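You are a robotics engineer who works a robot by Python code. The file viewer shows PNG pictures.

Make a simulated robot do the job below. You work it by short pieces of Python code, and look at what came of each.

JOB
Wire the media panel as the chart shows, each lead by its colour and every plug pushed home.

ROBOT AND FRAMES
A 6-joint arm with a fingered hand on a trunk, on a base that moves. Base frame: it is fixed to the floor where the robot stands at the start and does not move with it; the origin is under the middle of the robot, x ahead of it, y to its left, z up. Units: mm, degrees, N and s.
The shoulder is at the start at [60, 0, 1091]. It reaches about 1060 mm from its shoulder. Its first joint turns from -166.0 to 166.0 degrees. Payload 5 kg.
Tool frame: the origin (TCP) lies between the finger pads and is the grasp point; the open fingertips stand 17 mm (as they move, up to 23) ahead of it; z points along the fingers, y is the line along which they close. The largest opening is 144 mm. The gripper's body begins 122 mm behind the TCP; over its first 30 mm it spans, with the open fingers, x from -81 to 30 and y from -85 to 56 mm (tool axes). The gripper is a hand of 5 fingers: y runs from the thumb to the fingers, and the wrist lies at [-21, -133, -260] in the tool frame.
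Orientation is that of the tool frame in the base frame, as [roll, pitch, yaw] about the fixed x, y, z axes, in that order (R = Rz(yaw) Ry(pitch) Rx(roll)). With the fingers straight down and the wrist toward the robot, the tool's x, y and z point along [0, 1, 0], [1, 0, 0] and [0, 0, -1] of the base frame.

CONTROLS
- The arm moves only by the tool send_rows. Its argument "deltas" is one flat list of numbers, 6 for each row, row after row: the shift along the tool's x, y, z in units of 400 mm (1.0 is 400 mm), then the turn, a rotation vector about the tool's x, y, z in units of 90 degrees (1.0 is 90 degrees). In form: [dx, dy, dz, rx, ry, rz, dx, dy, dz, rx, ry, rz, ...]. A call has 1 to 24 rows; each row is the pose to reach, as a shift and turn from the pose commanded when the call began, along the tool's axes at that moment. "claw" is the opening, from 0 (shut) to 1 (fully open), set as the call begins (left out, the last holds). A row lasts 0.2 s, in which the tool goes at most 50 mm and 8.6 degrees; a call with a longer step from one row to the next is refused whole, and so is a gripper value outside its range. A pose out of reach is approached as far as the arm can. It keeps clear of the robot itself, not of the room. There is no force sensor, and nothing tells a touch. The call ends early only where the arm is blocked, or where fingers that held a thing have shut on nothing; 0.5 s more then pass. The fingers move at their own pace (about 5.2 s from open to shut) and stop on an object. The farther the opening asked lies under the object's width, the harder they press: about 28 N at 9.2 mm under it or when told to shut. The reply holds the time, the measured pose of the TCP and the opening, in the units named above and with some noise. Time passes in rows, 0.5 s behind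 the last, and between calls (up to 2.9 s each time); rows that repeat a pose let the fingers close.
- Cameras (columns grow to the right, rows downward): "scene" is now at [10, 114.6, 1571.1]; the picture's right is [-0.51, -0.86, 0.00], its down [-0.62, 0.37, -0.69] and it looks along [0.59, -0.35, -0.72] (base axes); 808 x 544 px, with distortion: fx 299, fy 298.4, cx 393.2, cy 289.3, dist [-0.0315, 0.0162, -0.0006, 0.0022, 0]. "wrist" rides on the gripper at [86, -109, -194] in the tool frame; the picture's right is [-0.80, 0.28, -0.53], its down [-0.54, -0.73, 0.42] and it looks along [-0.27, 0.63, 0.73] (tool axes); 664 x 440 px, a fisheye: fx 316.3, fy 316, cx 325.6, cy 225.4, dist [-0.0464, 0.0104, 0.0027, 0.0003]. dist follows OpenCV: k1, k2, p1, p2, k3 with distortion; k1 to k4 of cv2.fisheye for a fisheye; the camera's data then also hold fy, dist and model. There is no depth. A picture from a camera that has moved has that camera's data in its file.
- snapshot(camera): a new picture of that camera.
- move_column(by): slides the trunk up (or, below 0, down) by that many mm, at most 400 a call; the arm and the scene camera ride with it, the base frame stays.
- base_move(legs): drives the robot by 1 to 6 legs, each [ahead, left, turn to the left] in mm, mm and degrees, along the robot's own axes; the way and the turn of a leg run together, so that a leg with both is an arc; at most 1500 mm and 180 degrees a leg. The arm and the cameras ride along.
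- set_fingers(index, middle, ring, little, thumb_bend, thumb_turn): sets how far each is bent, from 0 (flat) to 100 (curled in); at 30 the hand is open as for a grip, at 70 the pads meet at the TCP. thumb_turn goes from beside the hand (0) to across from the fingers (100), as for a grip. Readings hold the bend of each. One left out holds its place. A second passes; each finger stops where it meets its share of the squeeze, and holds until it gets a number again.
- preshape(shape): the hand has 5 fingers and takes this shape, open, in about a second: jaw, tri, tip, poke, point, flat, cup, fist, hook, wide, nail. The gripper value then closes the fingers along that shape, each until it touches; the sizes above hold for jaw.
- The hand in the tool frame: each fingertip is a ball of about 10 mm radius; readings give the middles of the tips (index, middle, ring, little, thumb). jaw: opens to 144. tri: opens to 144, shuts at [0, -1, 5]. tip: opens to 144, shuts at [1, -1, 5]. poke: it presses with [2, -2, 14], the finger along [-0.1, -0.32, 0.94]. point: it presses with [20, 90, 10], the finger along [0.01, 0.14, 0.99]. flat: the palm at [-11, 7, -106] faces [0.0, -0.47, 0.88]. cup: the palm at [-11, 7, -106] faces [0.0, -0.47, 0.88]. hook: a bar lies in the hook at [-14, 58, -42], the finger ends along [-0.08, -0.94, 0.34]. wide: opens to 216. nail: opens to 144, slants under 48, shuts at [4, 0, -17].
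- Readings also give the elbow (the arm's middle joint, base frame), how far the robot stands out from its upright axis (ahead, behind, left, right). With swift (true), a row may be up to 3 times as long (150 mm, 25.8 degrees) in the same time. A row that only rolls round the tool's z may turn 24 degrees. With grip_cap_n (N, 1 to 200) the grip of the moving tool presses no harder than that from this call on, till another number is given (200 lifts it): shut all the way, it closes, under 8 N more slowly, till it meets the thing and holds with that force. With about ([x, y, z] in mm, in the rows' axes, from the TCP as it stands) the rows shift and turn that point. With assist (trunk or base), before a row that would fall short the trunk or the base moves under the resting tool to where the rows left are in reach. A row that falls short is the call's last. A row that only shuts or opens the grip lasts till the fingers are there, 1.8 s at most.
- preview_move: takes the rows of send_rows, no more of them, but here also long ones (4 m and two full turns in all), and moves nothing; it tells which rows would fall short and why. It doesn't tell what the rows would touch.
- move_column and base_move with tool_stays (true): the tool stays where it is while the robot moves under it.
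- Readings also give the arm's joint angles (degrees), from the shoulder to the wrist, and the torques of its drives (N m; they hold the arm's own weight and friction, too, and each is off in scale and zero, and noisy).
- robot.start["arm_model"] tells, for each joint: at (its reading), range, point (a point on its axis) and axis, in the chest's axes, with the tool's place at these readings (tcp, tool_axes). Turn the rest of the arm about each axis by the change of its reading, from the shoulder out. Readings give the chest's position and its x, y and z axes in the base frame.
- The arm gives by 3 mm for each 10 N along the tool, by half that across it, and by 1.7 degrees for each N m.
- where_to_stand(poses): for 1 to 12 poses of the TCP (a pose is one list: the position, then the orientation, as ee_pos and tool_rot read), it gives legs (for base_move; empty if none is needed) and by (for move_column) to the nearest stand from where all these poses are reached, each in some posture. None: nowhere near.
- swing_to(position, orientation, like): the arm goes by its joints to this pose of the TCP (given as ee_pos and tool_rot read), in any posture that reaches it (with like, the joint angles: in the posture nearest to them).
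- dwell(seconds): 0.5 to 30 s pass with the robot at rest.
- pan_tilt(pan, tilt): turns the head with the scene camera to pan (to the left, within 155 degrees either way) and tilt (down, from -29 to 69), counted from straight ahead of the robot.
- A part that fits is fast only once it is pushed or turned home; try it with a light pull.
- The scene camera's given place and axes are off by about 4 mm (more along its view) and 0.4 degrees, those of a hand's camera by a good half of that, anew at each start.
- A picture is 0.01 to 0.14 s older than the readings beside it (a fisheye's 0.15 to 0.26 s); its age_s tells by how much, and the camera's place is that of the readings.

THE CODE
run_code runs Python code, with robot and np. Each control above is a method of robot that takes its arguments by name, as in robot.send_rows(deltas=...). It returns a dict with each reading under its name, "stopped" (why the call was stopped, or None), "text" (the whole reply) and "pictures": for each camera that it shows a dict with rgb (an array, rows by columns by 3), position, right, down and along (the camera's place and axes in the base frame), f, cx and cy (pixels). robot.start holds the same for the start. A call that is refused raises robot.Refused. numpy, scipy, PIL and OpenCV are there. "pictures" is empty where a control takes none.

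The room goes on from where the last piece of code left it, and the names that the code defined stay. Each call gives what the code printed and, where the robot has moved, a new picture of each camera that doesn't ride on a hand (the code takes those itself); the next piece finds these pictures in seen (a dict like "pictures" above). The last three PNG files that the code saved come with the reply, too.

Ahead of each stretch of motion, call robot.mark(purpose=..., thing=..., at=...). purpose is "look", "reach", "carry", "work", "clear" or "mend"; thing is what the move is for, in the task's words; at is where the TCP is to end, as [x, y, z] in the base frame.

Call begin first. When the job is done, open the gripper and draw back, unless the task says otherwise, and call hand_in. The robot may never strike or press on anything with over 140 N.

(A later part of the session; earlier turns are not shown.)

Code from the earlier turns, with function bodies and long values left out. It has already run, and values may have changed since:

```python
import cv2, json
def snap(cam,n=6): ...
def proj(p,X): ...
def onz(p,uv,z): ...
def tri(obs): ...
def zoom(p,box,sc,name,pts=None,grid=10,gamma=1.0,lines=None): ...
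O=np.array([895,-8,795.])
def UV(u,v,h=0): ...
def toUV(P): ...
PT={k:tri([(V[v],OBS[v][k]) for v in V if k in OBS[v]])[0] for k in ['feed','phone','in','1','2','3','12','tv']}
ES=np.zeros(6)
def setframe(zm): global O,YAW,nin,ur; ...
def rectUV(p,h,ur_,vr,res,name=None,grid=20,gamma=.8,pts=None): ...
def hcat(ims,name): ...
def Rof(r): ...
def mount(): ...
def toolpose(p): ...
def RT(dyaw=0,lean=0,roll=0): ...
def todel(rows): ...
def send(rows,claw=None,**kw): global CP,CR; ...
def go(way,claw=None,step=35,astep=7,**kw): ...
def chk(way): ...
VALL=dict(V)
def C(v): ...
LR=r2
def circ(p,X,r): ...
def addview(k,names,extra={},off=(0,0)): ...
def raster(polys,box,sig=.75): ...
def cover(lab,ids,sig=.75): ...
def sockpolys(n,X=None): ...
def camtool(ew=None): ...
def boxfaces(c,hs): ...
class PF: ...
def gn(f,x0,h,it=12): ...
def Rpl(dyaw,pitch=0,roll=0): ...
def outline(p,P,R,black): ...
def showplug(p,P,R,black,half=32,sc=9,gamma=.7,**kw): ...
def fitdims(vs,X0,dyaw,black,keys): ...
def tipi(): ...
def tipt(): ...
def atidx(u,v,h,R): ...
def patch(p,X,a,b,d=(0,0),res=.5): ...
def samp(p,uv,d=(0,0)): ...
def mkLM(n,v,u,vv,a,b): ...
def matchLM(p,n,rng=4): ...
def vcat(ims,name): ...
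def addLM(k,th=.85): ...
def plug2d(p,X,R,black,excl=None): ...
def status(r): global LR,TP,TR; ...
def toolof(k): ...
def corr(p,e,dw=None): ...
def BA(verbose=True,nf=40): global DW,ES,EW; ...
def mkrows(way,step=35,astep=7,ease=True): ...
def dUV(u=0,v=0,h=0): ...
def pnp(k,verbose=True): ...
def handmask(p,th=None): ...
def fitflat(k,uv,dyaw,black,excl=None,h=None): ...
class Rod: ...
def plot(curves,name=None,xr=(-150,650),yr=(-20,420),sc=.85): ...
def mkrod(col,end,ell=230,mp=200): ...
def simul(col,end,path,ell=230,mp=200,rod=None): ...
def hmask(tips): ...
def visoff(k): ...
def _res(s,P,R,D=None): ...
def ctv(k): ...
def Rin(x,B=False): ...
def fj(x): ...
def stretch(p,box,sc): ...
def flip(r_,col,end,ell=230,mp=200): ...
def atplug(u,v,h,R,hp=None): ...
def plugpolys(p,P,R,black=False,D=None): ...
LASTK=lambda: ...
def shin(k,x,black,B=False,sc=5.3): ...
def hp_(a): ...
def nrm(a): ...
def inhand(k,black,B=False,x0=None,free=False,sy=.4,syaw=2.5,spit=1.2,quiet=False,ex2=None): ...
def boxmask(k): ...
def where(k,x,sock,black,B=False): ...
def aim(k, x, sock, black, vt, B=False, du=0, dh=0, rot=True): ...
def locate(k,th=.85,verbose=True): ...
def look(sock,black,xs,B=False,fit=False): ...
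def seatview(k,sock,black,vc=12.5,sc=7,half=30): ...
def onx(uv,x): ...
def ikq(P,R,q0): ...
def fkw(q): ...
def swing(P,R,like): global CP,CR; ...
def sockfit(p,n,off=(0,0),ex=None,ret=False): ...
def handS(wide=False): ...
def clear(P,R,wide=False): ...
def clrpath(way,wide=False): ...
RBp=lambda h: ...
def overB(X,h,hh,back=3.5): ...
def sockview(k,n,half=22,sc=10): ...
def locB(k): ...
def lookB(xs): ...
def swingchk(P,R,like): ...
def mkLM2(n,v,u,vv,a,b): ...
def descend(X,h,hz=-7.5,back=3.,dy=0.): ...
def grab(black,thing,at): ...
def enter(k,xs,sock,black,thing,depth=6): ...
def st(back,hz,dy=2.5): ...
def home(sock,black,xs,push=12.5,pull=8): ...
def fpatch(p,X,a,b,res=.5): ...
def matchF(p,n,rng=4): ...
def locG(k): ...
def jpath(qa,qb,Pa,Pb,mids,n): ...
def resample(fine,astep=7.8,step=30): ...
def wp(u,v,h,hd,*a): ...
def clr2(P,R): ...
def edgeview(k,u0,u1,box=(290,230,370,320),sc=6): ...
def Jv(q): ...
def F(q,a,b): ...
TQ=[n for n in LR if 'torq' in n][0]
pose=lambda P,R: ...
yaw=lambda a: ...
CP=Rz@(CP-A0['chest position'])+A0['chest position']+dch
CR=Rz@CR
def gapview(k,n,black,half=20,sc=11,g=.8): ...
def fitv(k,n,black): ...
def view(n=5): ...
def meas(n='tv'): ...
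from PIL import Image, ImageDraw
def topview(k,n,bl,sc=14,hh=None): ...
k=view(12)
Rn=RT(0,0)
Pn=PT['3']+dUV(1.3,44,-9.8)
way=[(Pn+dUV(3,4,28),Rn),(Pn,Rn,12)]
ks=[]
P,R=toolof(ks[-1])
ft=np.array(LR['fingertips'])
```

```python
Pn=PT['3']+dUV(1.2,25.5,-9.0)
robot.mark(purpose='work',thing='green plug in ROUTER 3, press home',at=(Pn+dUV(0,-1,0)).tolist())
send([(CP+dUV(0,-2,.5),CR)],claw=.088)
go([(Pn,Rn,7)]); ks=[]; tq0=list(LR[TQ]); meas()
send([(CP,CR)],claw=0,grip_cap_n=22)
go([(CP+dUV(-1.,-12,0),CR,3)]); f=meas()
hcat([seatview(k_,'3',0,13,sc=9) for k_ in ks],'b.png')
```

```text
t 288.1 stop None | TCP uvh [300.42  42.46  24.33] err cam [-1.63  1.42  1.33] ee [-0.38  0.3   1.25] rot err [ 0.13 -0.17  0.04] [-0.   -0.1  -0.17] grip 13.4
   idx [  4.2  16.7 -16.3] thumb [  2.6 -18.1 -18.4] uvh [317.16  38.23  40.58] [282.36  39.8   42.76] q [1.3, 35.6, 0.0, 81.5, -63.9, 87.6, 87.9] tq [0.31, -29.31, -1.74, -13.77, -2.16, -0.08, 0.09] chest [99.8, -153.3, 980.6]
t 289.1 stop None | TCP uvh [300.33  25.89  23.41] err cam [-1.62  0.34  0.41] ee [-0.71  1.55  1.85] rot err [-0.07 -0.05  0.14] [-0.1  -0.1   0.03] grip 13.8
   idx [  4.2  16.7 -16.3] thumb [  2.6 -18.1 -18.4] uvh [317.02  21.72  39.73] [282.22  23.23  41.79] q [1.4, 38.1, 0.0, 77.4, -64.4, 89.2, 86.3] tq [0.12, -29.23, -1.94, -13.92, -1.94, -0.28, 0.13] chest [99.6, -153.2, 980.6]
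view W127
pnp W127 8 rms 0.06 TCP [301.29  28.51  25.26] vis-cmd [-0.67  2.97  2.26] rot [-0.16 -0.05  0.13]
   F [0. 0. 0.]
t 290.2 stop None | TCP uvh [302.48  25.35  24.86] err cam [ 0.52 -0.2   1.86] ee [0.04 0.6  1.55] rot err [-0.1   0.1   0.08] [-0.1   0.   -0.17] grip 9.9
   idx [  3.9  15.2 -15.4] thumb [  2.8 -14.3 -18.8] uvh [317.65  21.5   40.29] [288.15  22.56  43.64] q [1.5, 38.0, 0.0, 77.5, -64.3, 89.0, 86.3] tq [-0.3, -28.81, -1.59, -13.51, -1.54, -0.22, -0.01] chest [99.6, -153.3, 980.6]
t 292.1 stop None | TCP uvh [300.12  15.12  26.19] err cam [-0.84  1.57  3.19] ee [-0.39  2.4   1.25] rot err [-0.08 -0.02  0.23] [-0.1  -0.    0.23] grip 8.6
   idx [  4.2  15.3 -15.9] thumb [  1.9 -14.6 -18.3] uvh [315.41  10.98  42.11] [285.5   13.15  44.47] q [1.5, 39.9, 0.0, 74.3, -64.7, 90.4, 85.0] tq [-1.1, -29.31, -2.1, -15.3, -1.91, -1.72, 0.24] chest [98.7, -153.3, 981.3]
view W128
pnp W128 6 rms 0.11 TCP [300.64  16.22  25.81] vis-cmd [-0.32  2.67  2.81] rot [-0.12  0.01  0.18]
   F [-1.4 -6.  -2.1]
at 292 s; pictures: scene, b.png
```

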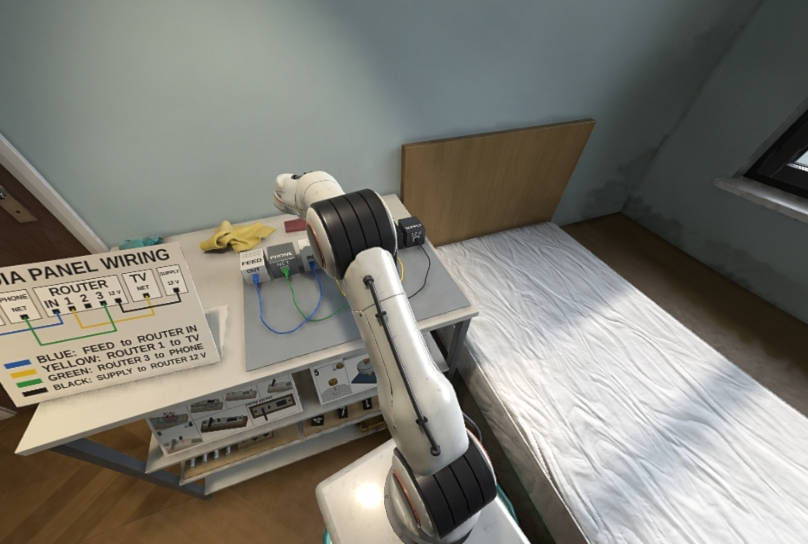

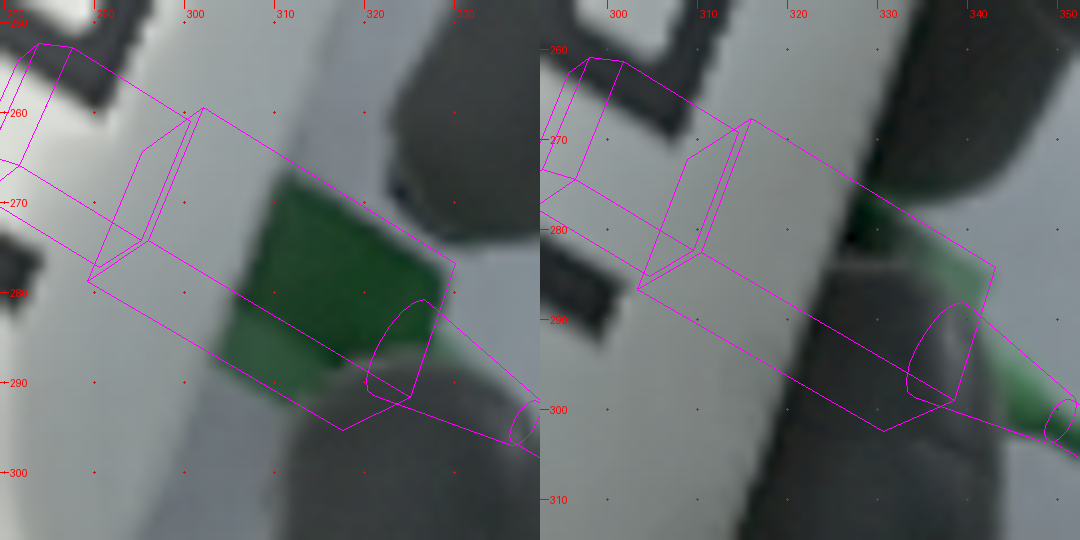

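```python
Rn=max((RT(-1,4,r_) for r_ in (-4,4)),key=lambda R:R[2,1])
Pn=PT['3']+dUV(0,13.5+6,0)-Rn@np.array([3.6,-.6,-11.6])-dUV(-.6,1.8,1.3); print(toUV(Pn),clr2(Pn+dUV(0,-4,0),Rn))
robot.mark(purpose='mend',thing='green plug in ROUTER 3, deeper grip',at=Pn.tolist())
send([(CP+dUV(.8,2.5,.5),CR)]*2,claw=.095)
if LR['grip_width']<12: send([(CP,CR)])
go([(Pn,Rn,6)]); ks=[]; tq0=list(LR[TQ]); meas(); P,R=toolof(ks[-1]); ft=np.array(LR['fingertips']); print([toUV(P+R@ft[i])-toUV(PT['3']) for i in (0,4)])
hcat([zoom(VALL[ks[-1]],(200,150,450,400),2.2,None,grid=50,gamma=.7),seatview(ks[-1],'3',0,13,sc=9)],'b.png')
```

```text
[302.73  20.55  18.95] [('index', np.float64(-0.1), array([315.,  10.,  36.])), ('thumb', np.float64(2.5), array([286.,  14.,  36.])), ('thenar', np.float64(23.0), array([238.,  17., 107.]))]
t 293.0 stop None | TCP uvh [300.76  15.68  26.17] err cam [-0.99 -0.36  2.67] ee [-1.17 -0.01  0.25] rot err [-0.12 -0.01  0.02] [-0.   -0.1  -0.17] grip 12.3
   idx [  3.8  16.5 -15.6] thumb [  2.  -17.2 -18.2] uvh [317.23  11.89  41.81] [283.53  13.67  44.33] q [1.6, 39.7, 0.0, 74.7, -64.6, 90.1, 85.1] tq [0.55, -29.41, -1.73, -13.69, -2.01, 0.11, 0.02] chest [99.5, -152.8, 981.4]
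t 293.9 stop None | TCP uvh [302.29  20.38  21.08] err cam [-0.44 -0.18  2.14] ee [-2.1   1.37  2.2 ] rot err [ 0.17  0.01 -0.01] [ 0.12 -0.08 -0.1 ] grip 14.4
   idx [  4.   18.8 -16.7] thumb [  2.  -17.2 -18.2] uvh [319.96  17.86  39.24] [283.92  19.34  38.19] q [-0.2, 37.8, 0.0, 80.1, -68.4, 87.0, 94.3] tq [1.46, -27.73, -2.15, -12.47, -1.81, 0.17, 0.07] chest [99.2, -152.6, 981.5]
view W129
pnp W129 7 rms 0.08 TCP [301.43  21.    21.39] vis-cmd [-1.3   0.44  2.44] rot [0.15 0.06 0.02]
   F [0. 0. 0.]
[array([18.34, 18.45,  7.55]), array([-17.7 ,  19.92,   6.49])]
at 294 s; pictures: scene, b.png
```

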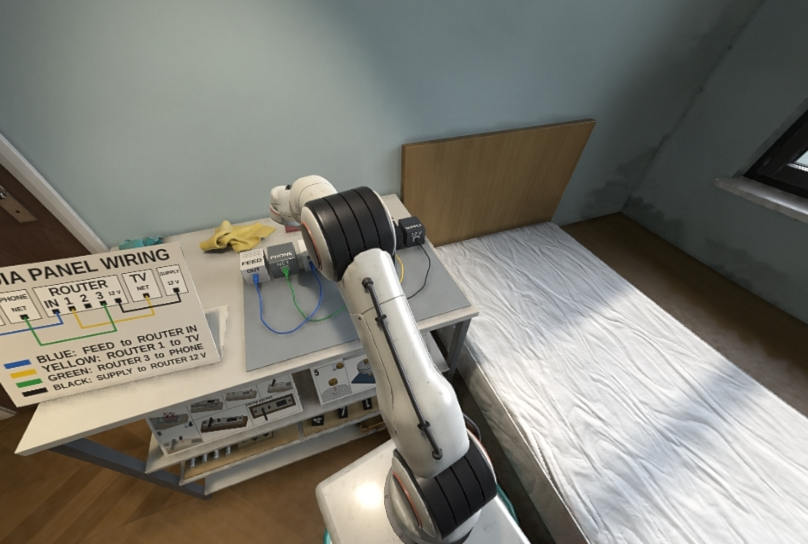

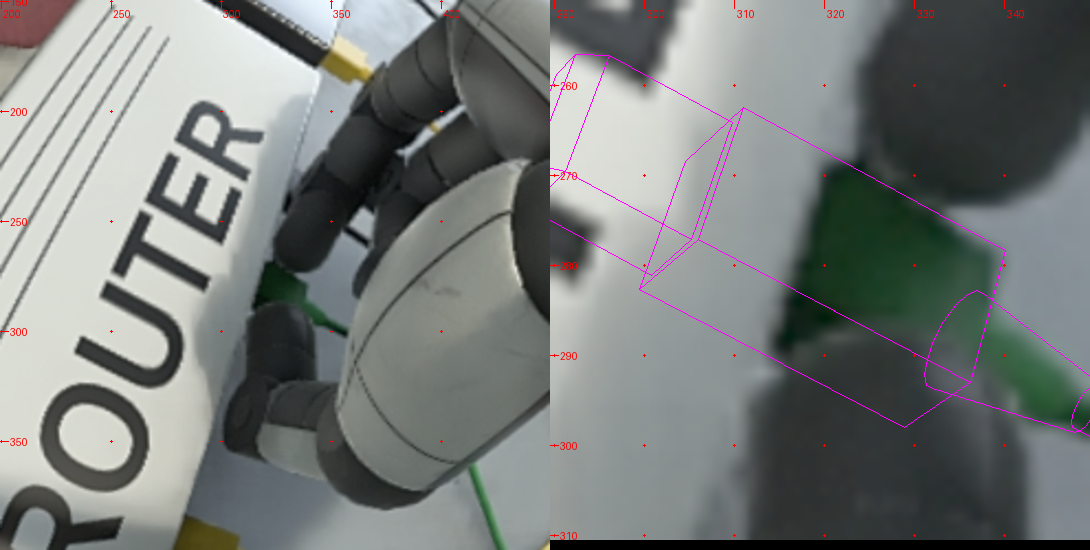

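```python
robot.mark(purpose='work',thing='green plug in ROUTER 3, press home',at=(CP+dUV(0,-1,-1)).tolist())
P1=CP+dUV(0,1,-1.3); send([(P1,CR),(P1,CR)],claw=0,grip_cap_n=22)
go([(CP+dUV(-.8,-12.5,0),CR,3)]); f=meas()
hcat([seatview(k_,'3',0,13,sc=9) for k_ in ks],'b.png')
```

```text
t 294.9 stop None | TCP uvh [302.98  22.65  20.92] err cam [0.25 1.09 3.27] ee [-1.06  1.1   2.6 ] rot err [-0.05 -0.07  0.14] [-0.09 -0.09  0.  ] grip 10.6
   idx [  5.6  15.6 -17.3] thumb [  3.6 -15.1 -18.2] uvh [317.38  18.53  39.62] [286.67  19.98  38.21] q [-0.2, 37.8, 0.0, 80.3, -68.5, 87.1, 94.4] tq [-0.8, -26.84, -2.04, -12.57, -1.49, -0.32, -0.01] chest [99.0, -152.7, 981.5]
t 296.6 stop None | TCP uvh [302.4   16.06  19.76] err cam [0.47 7.01 2.11] ee [-0.46  7.95  1.9 ] rot err [-0.02  0.03  0.77] [-0.03  0.07  0.61] grip 9.9
   idx [  4.9  14.4 -16.4] thumb [ -0.4 -13.5 -18.7] uvh [315.72  12.75  37.42] [287.6   17.34  37.41] q [-0.2, 39.2, 0.0, 78.1, -68.6, 88.2, 93.9] tq [-1.42, -26.66, -1.99, -18.85, -3.12, -4.58, 0.44] chest [96.9, -154.0, 980.0]
view W130
pnp W130 6 rms 0.09 TCP [301.67  16.95  21.23] vis-cmd [-0.26  7.9   3.58] rot [-0.07 -0.02  0.69]
   F [ -2.2 -21.4  -5.9]
at 297 s; pictures: scene, b.png
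```

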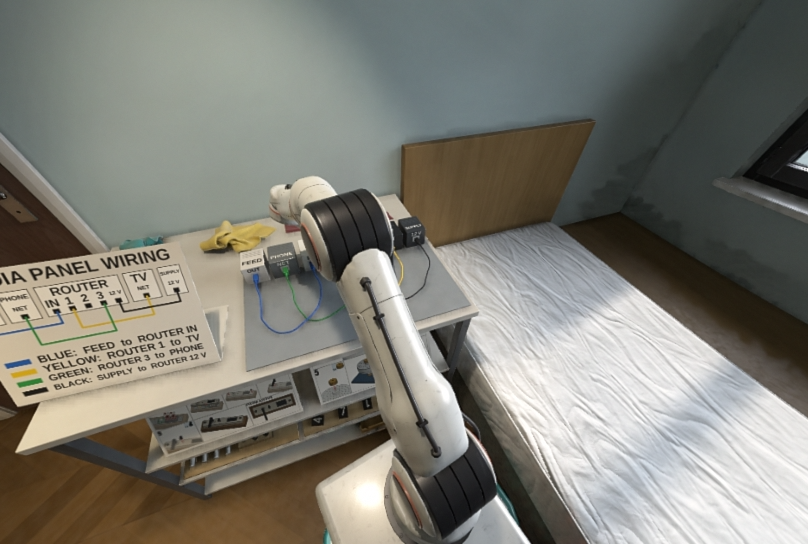

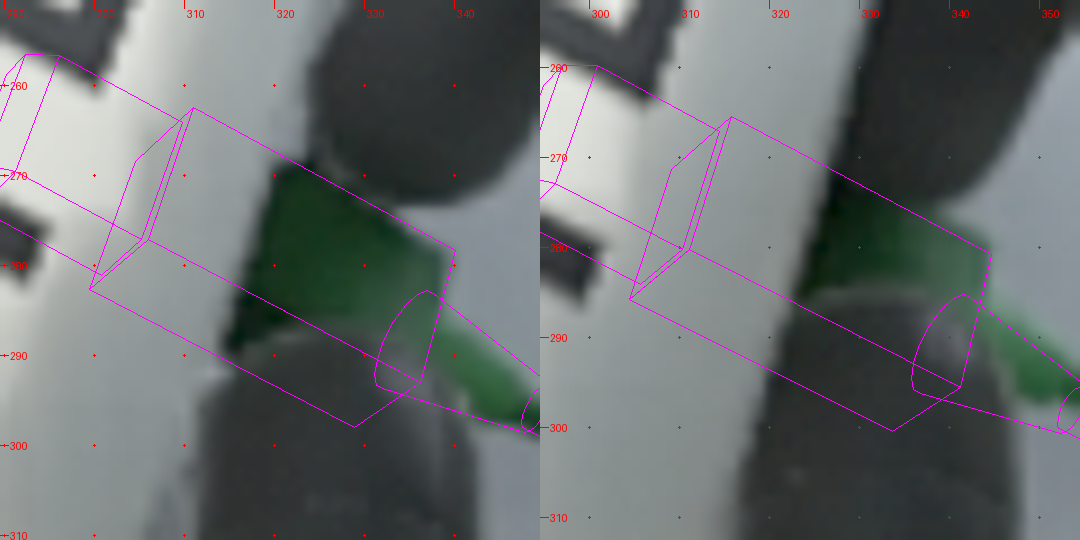

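```python
Pv=UV(296,68,70)
robot.mark(purpose='clear',thing='green plug in ROUTER 3',at=Pv.tolist())
P0=CP.copy(); send([(P0+dUV(.2,3.5,1),CR),(P0+dUV(.4,6.5,2),CR),(P0+dUV(.4,7.5,3),CR)],claw=.1)
if LR['grip_width']<12: send([(CP,CR)])
go([(CP+dUV(-1,6,26),CR,16),(Pv,RT(16))])
k=view(10); locate(k); print(toUV(C(k)['position']))
Image.fromarray(np.hstack([topview(k,n,0,hh=5.2) for n in ('in','1','3','12','tv')])).save('b.png')
```

```text
t 297.7 stop None | TCP uvh [301.45  16.48  22.51] err cam [-0.88 -0.07  1.86] ee [-1.67  0.49  1.7 ] rot err [ 0.1  -0.02  0.22] [ 0.2 -0.1  0.1] grip 12.8
   idx [  4.5  18.4 -16. ] thumb [ -1.1 -17.  -18. ] uvh [318.78  13.48  40.  ] [283.24  18.45  39.2 ] q [-0.2, 38.5, 0.0, 78.9, -68.5, 87.7, 93.6] tq [0.05, -31.32, -1.9, -14.76, -2.29, 0.12, 0.03] chest [99.6, -153.9, 980.9]
t 299.6 stop None | TCP uvh [294.44  67.62  71.72] err cam [-1.56 -0.38  1.72] ee [-1.41 -1.    3.25] rot err [ 0.13 -0.1   0.11] [ 0.1  -0.1   0.03] grip 15.1
   idx [  3.9  18.5 -16. ] thumb [  2.8 -18.4 -17.9] uvh [311.19  58.77  87.67] [276.01  69.93  89.66] q [0.8, 23.2, 0.0, 93.5, -62.8, 76.9, 80.3] tq [0.32, -25.71, -2.09, -14.36, -2.11, -0.37, 0.09] chest [99.1, -153.9, 981.0]
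view W131
pnp W131 15 rms 0.16 TCP [294.4   67.96  71.4 ] vis-cmd [-1.6  -0.04  1.4 ] rot [ 0.1  -0.    0.11]
[164.68  15.79 264.52]
at 300 s; pictures: scene, b.png
```

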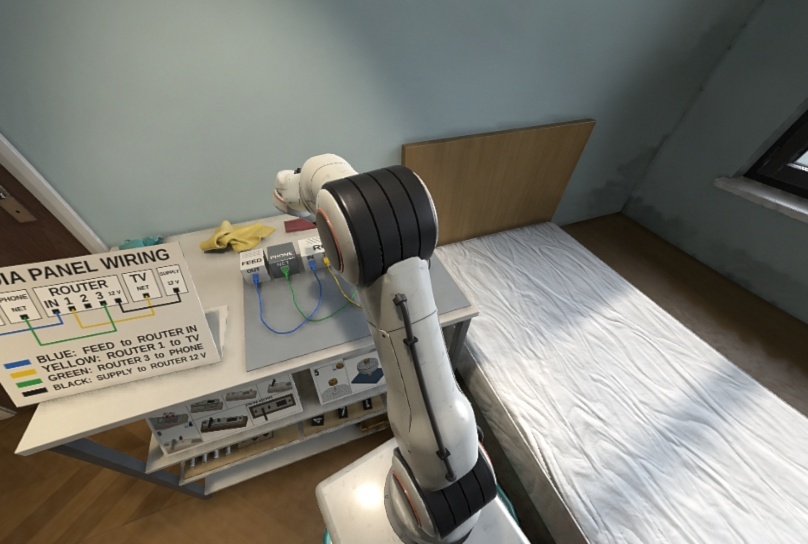

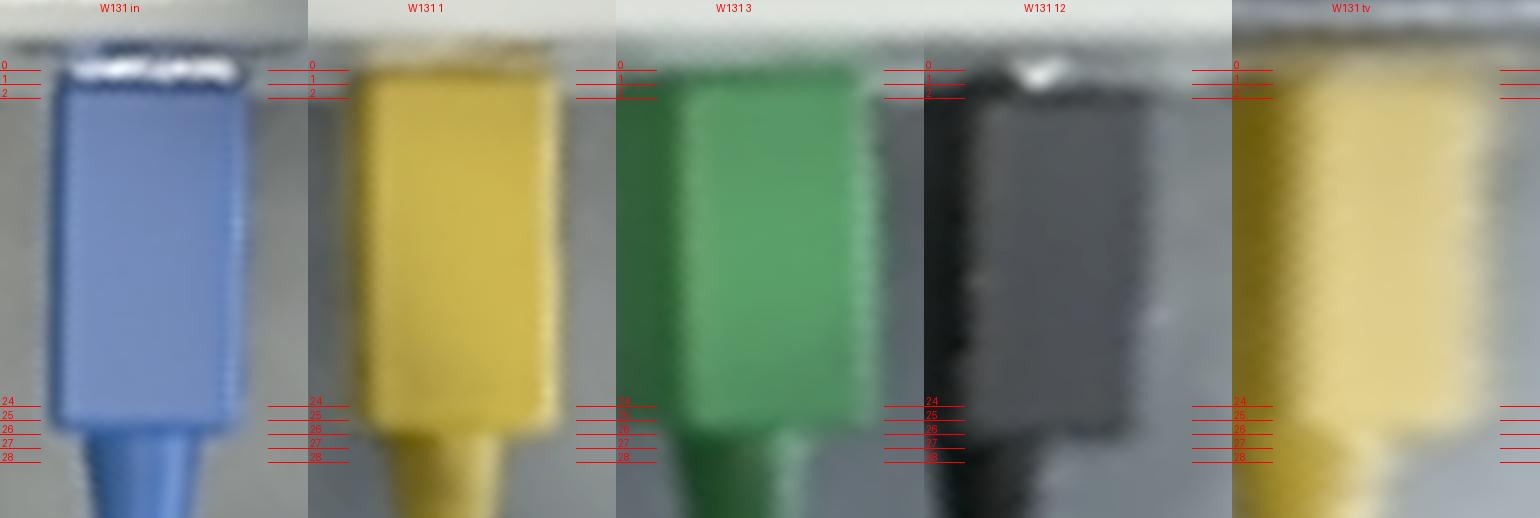

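```python
def sideview(k,n,du,sc=14):
    p=C(k); hs=np.arange(-11,11,1/sc); vs=np.arange(-5,32,1/sc); H,V=np.meshgrid(hs,vs)
    X=PT[n]+H[...,None]*dUV(0,0,1)+V[...,None]*dUV(0,1,0)+dUV(du,0,0); uv=proj(p,X.reshape(-1,3)).reshape(*H.shape,2).astype(np.float32)
    im=cv2.remap(p['rgb'],uv[...,0],uv[...,1],cv2.INTER_CUBIC); im=(255*(im/255.)**.75).astype(np.uint8); I=Image.fromarray(im); d=ImageDraw.Draw(I)
    for v in (0,1,2,24,25,26,27,28):
        y=(v+5)*sc; d.line([(0,y),(40,y)],fill=(255,0,0)); d.line([(im.shape[1]-40,y),(im.shape[1],y)],fill=(255,0,0)); d.text((2,y-11),str(v),fill=(255,0,0))
    d.text((100,2),k+' '+n,fill=(255,0,0)); return np.array(I)
Image.fromarray(np.hstack([sideview(kk,n,-6.2) for kk,n in (('W131','12'),('W123','12'),('W120','12'),('W131','3'),('W123','3'))])).save('b.png')
```

```text
at 300 s; pictures: b.png
```

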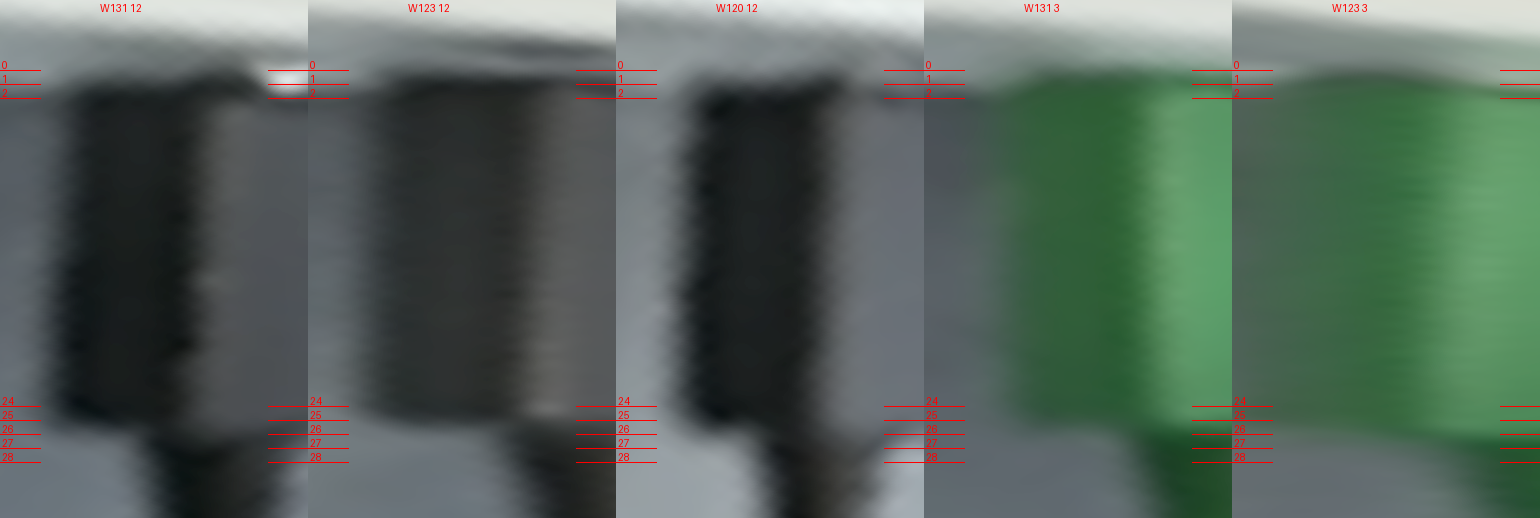

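```python
Pf=UV(340,190,170); Rf=RT(45)
robot.mark(purpose='clear',thing='media panel',at=Pf.tolist())
way=[(UV(305,100,115),RT(24)),(Pf,Rf)]; chk(way); clrpath(way,True); go(way,claw=1,step=20,grip_cap_n=200)
if LR['grip_width']<130: send([(CP,CR)])
k=view(10); locate(k)
zoom(VALL[k],(0,0,664,440),2.3,'a.png',gamma=.8,grid=200)
s=snap('scene'); Image.fromarray(s['rgb'][170:460,0:520]).resize((1560,870),Image.LANCZOS).save('b.png')
```

```text
rows 7 end q [  9. -10.   0. 119. -50.  57.  49.] max joint step 8.2 max err 0.0 min q6 57.0
box 52.8 index row 0 | chart 220.1 camera row 0 | mat 68.8 index row 0 | 
t 302.1 stop None | TCP uvh [339.41 189.5  170.48] err cam [-0.59 -0.5   0.48] ee [-0.81  0.98  0.95] rot err [-0.07  0.11  0.07] [-0.1   0.2  -0.17] grip 132.0
   idx [ 0.4 80.9  3.9] thumb [  0.  -82.3   2.7] uvh [396.4  132.08 166.68] [281.15 247.62 167.68] q [9.7, -10.3, 0.0, 119.3, -49.8, 56.6, 48.7] tq [0.53, -12.71, -1.73, -16.68, -1.55, -1.23, 0.06] chest [99.1, -153.4, 981.2]
view W132
pnp W132 12 rms 0.05 TCP [339.63 190.92 170.89] vis-cmd [-0.37  0.92  0.89] rot [-0.12  0.19  0.06]
at 305 s; pictures: scene, a.png, b.png
```

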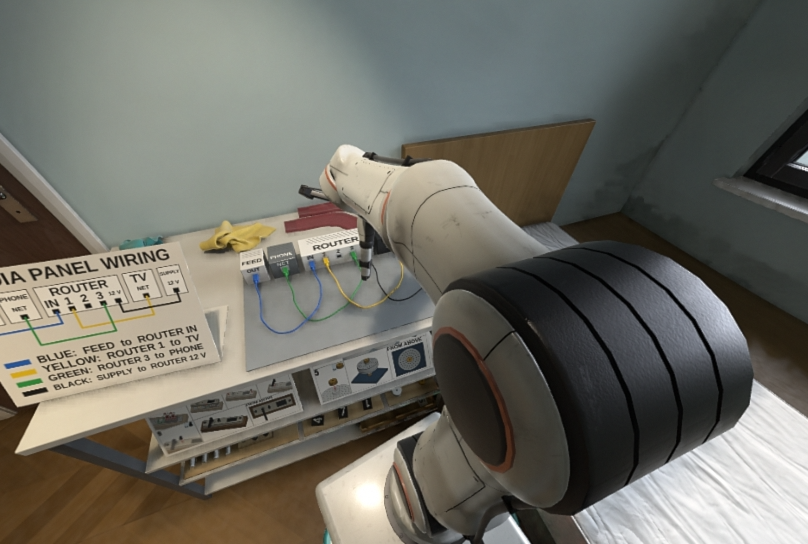

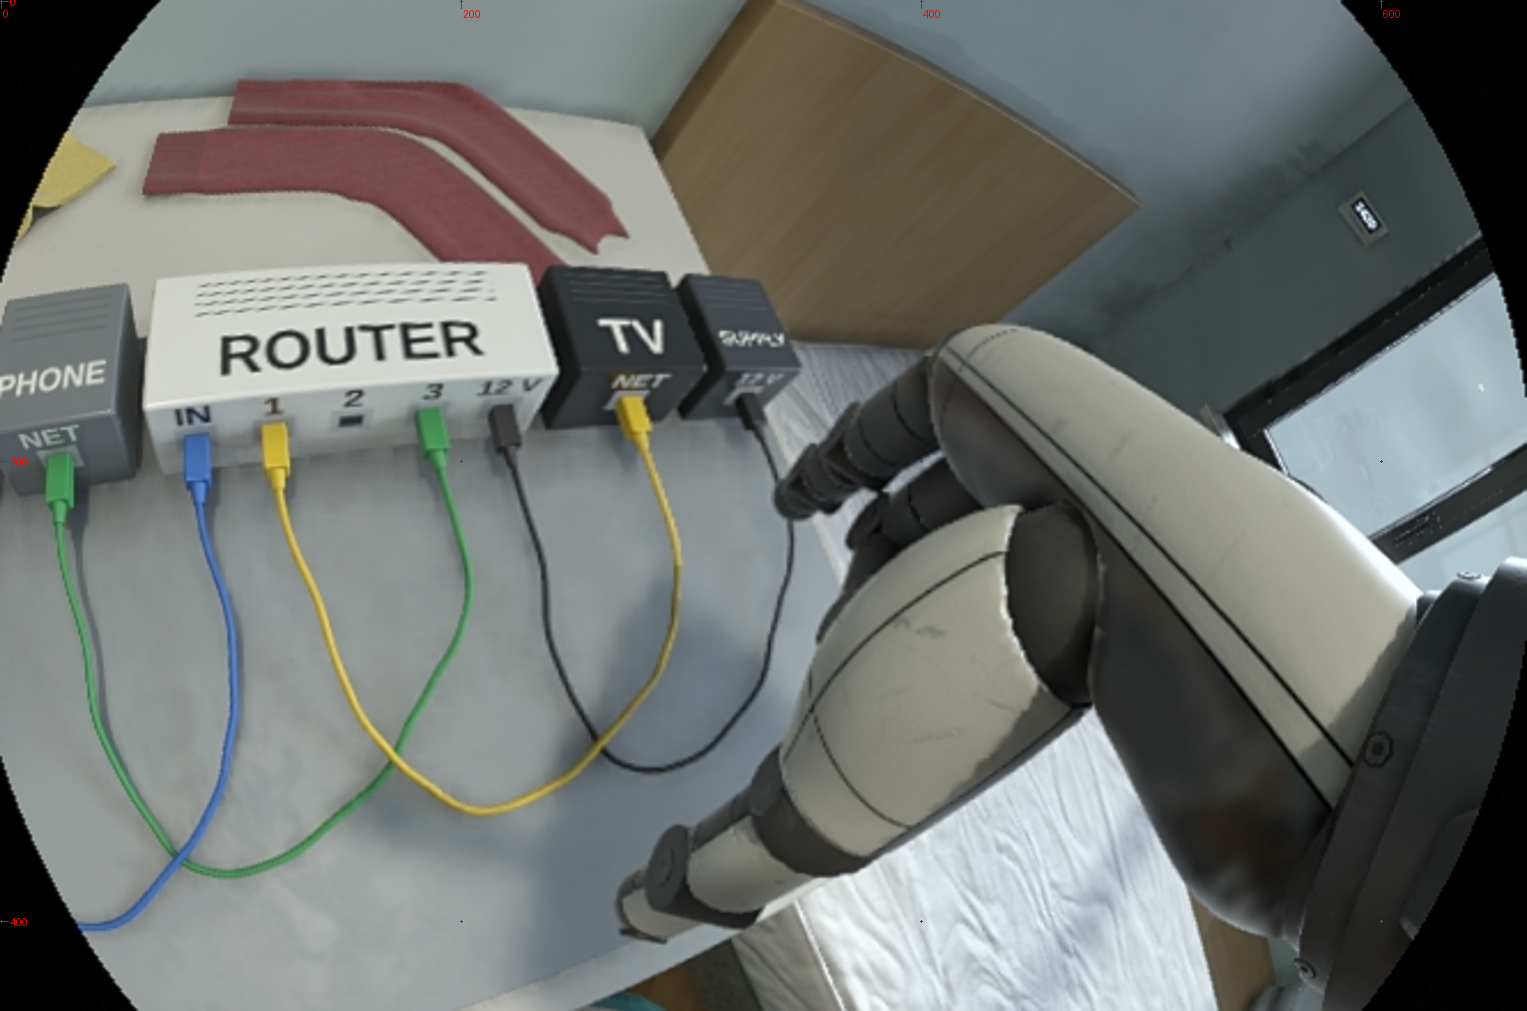

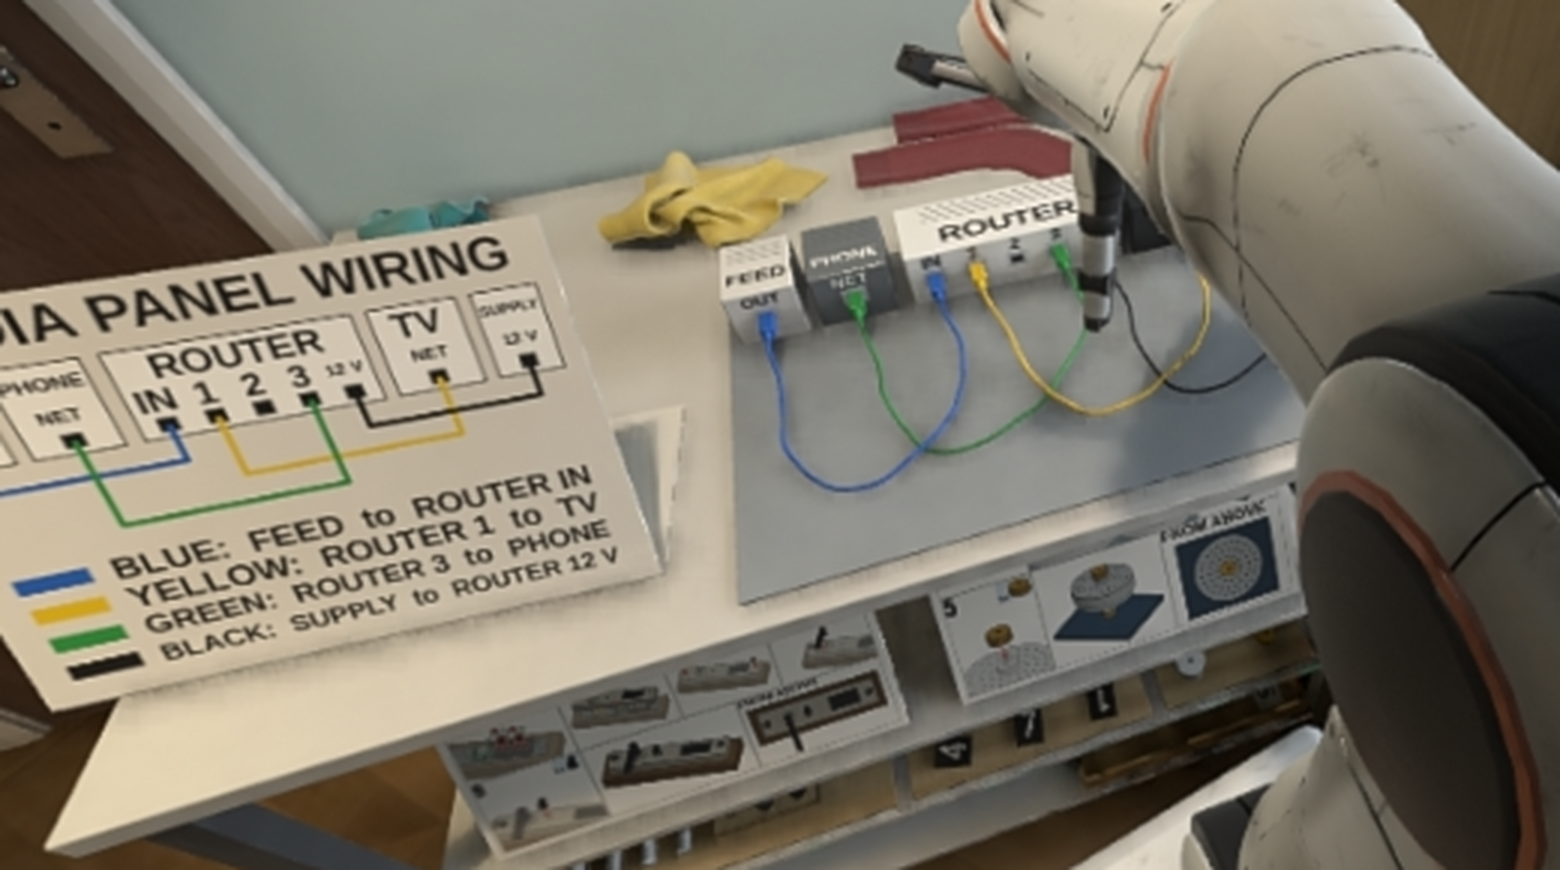

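```python
ps=corr(s,ES)
print('front-right',toUV(onz(ps,(221,360.3),O[2]-3)),'front-left',toUV(onz(ps,(17,407),O[2]-3)),'back-right',toUV(onz(ps,(228.5,305.7),O[2]-3)))
p0=C('S0'); rectUV(p0,-3,(-620,50),(-50,340),.9,'a.png',grid=50); rectUV(ps,-3,(-620,50),(-50,340),.9,'b.png',grid=50)
```

```text
front-right [-105.18  248.05   -3.  ] front-left [-522.06  217.37   -3.  ] back-right [-88.76  65.43  -3.  ]
at 305 s; pictures: a.png, b.png
```

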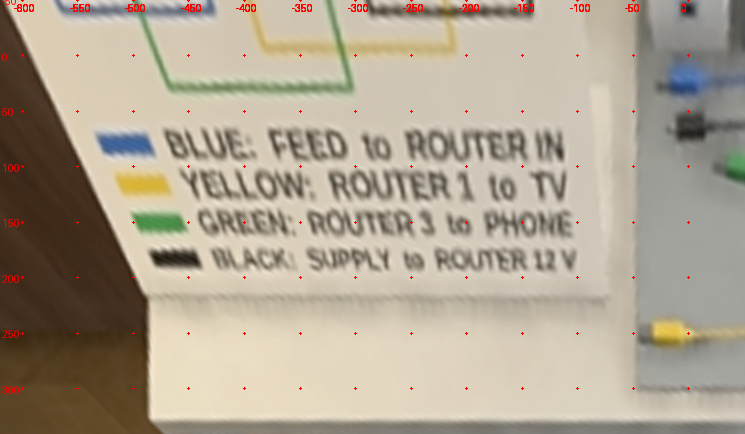

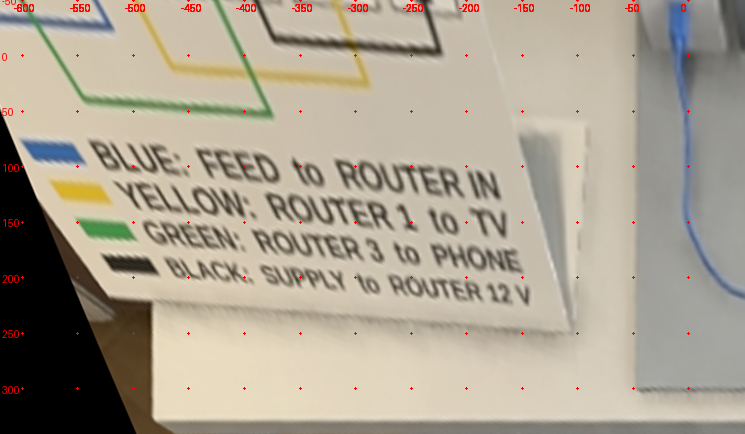

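Request:
hand_in()

```text
Handed in.
```

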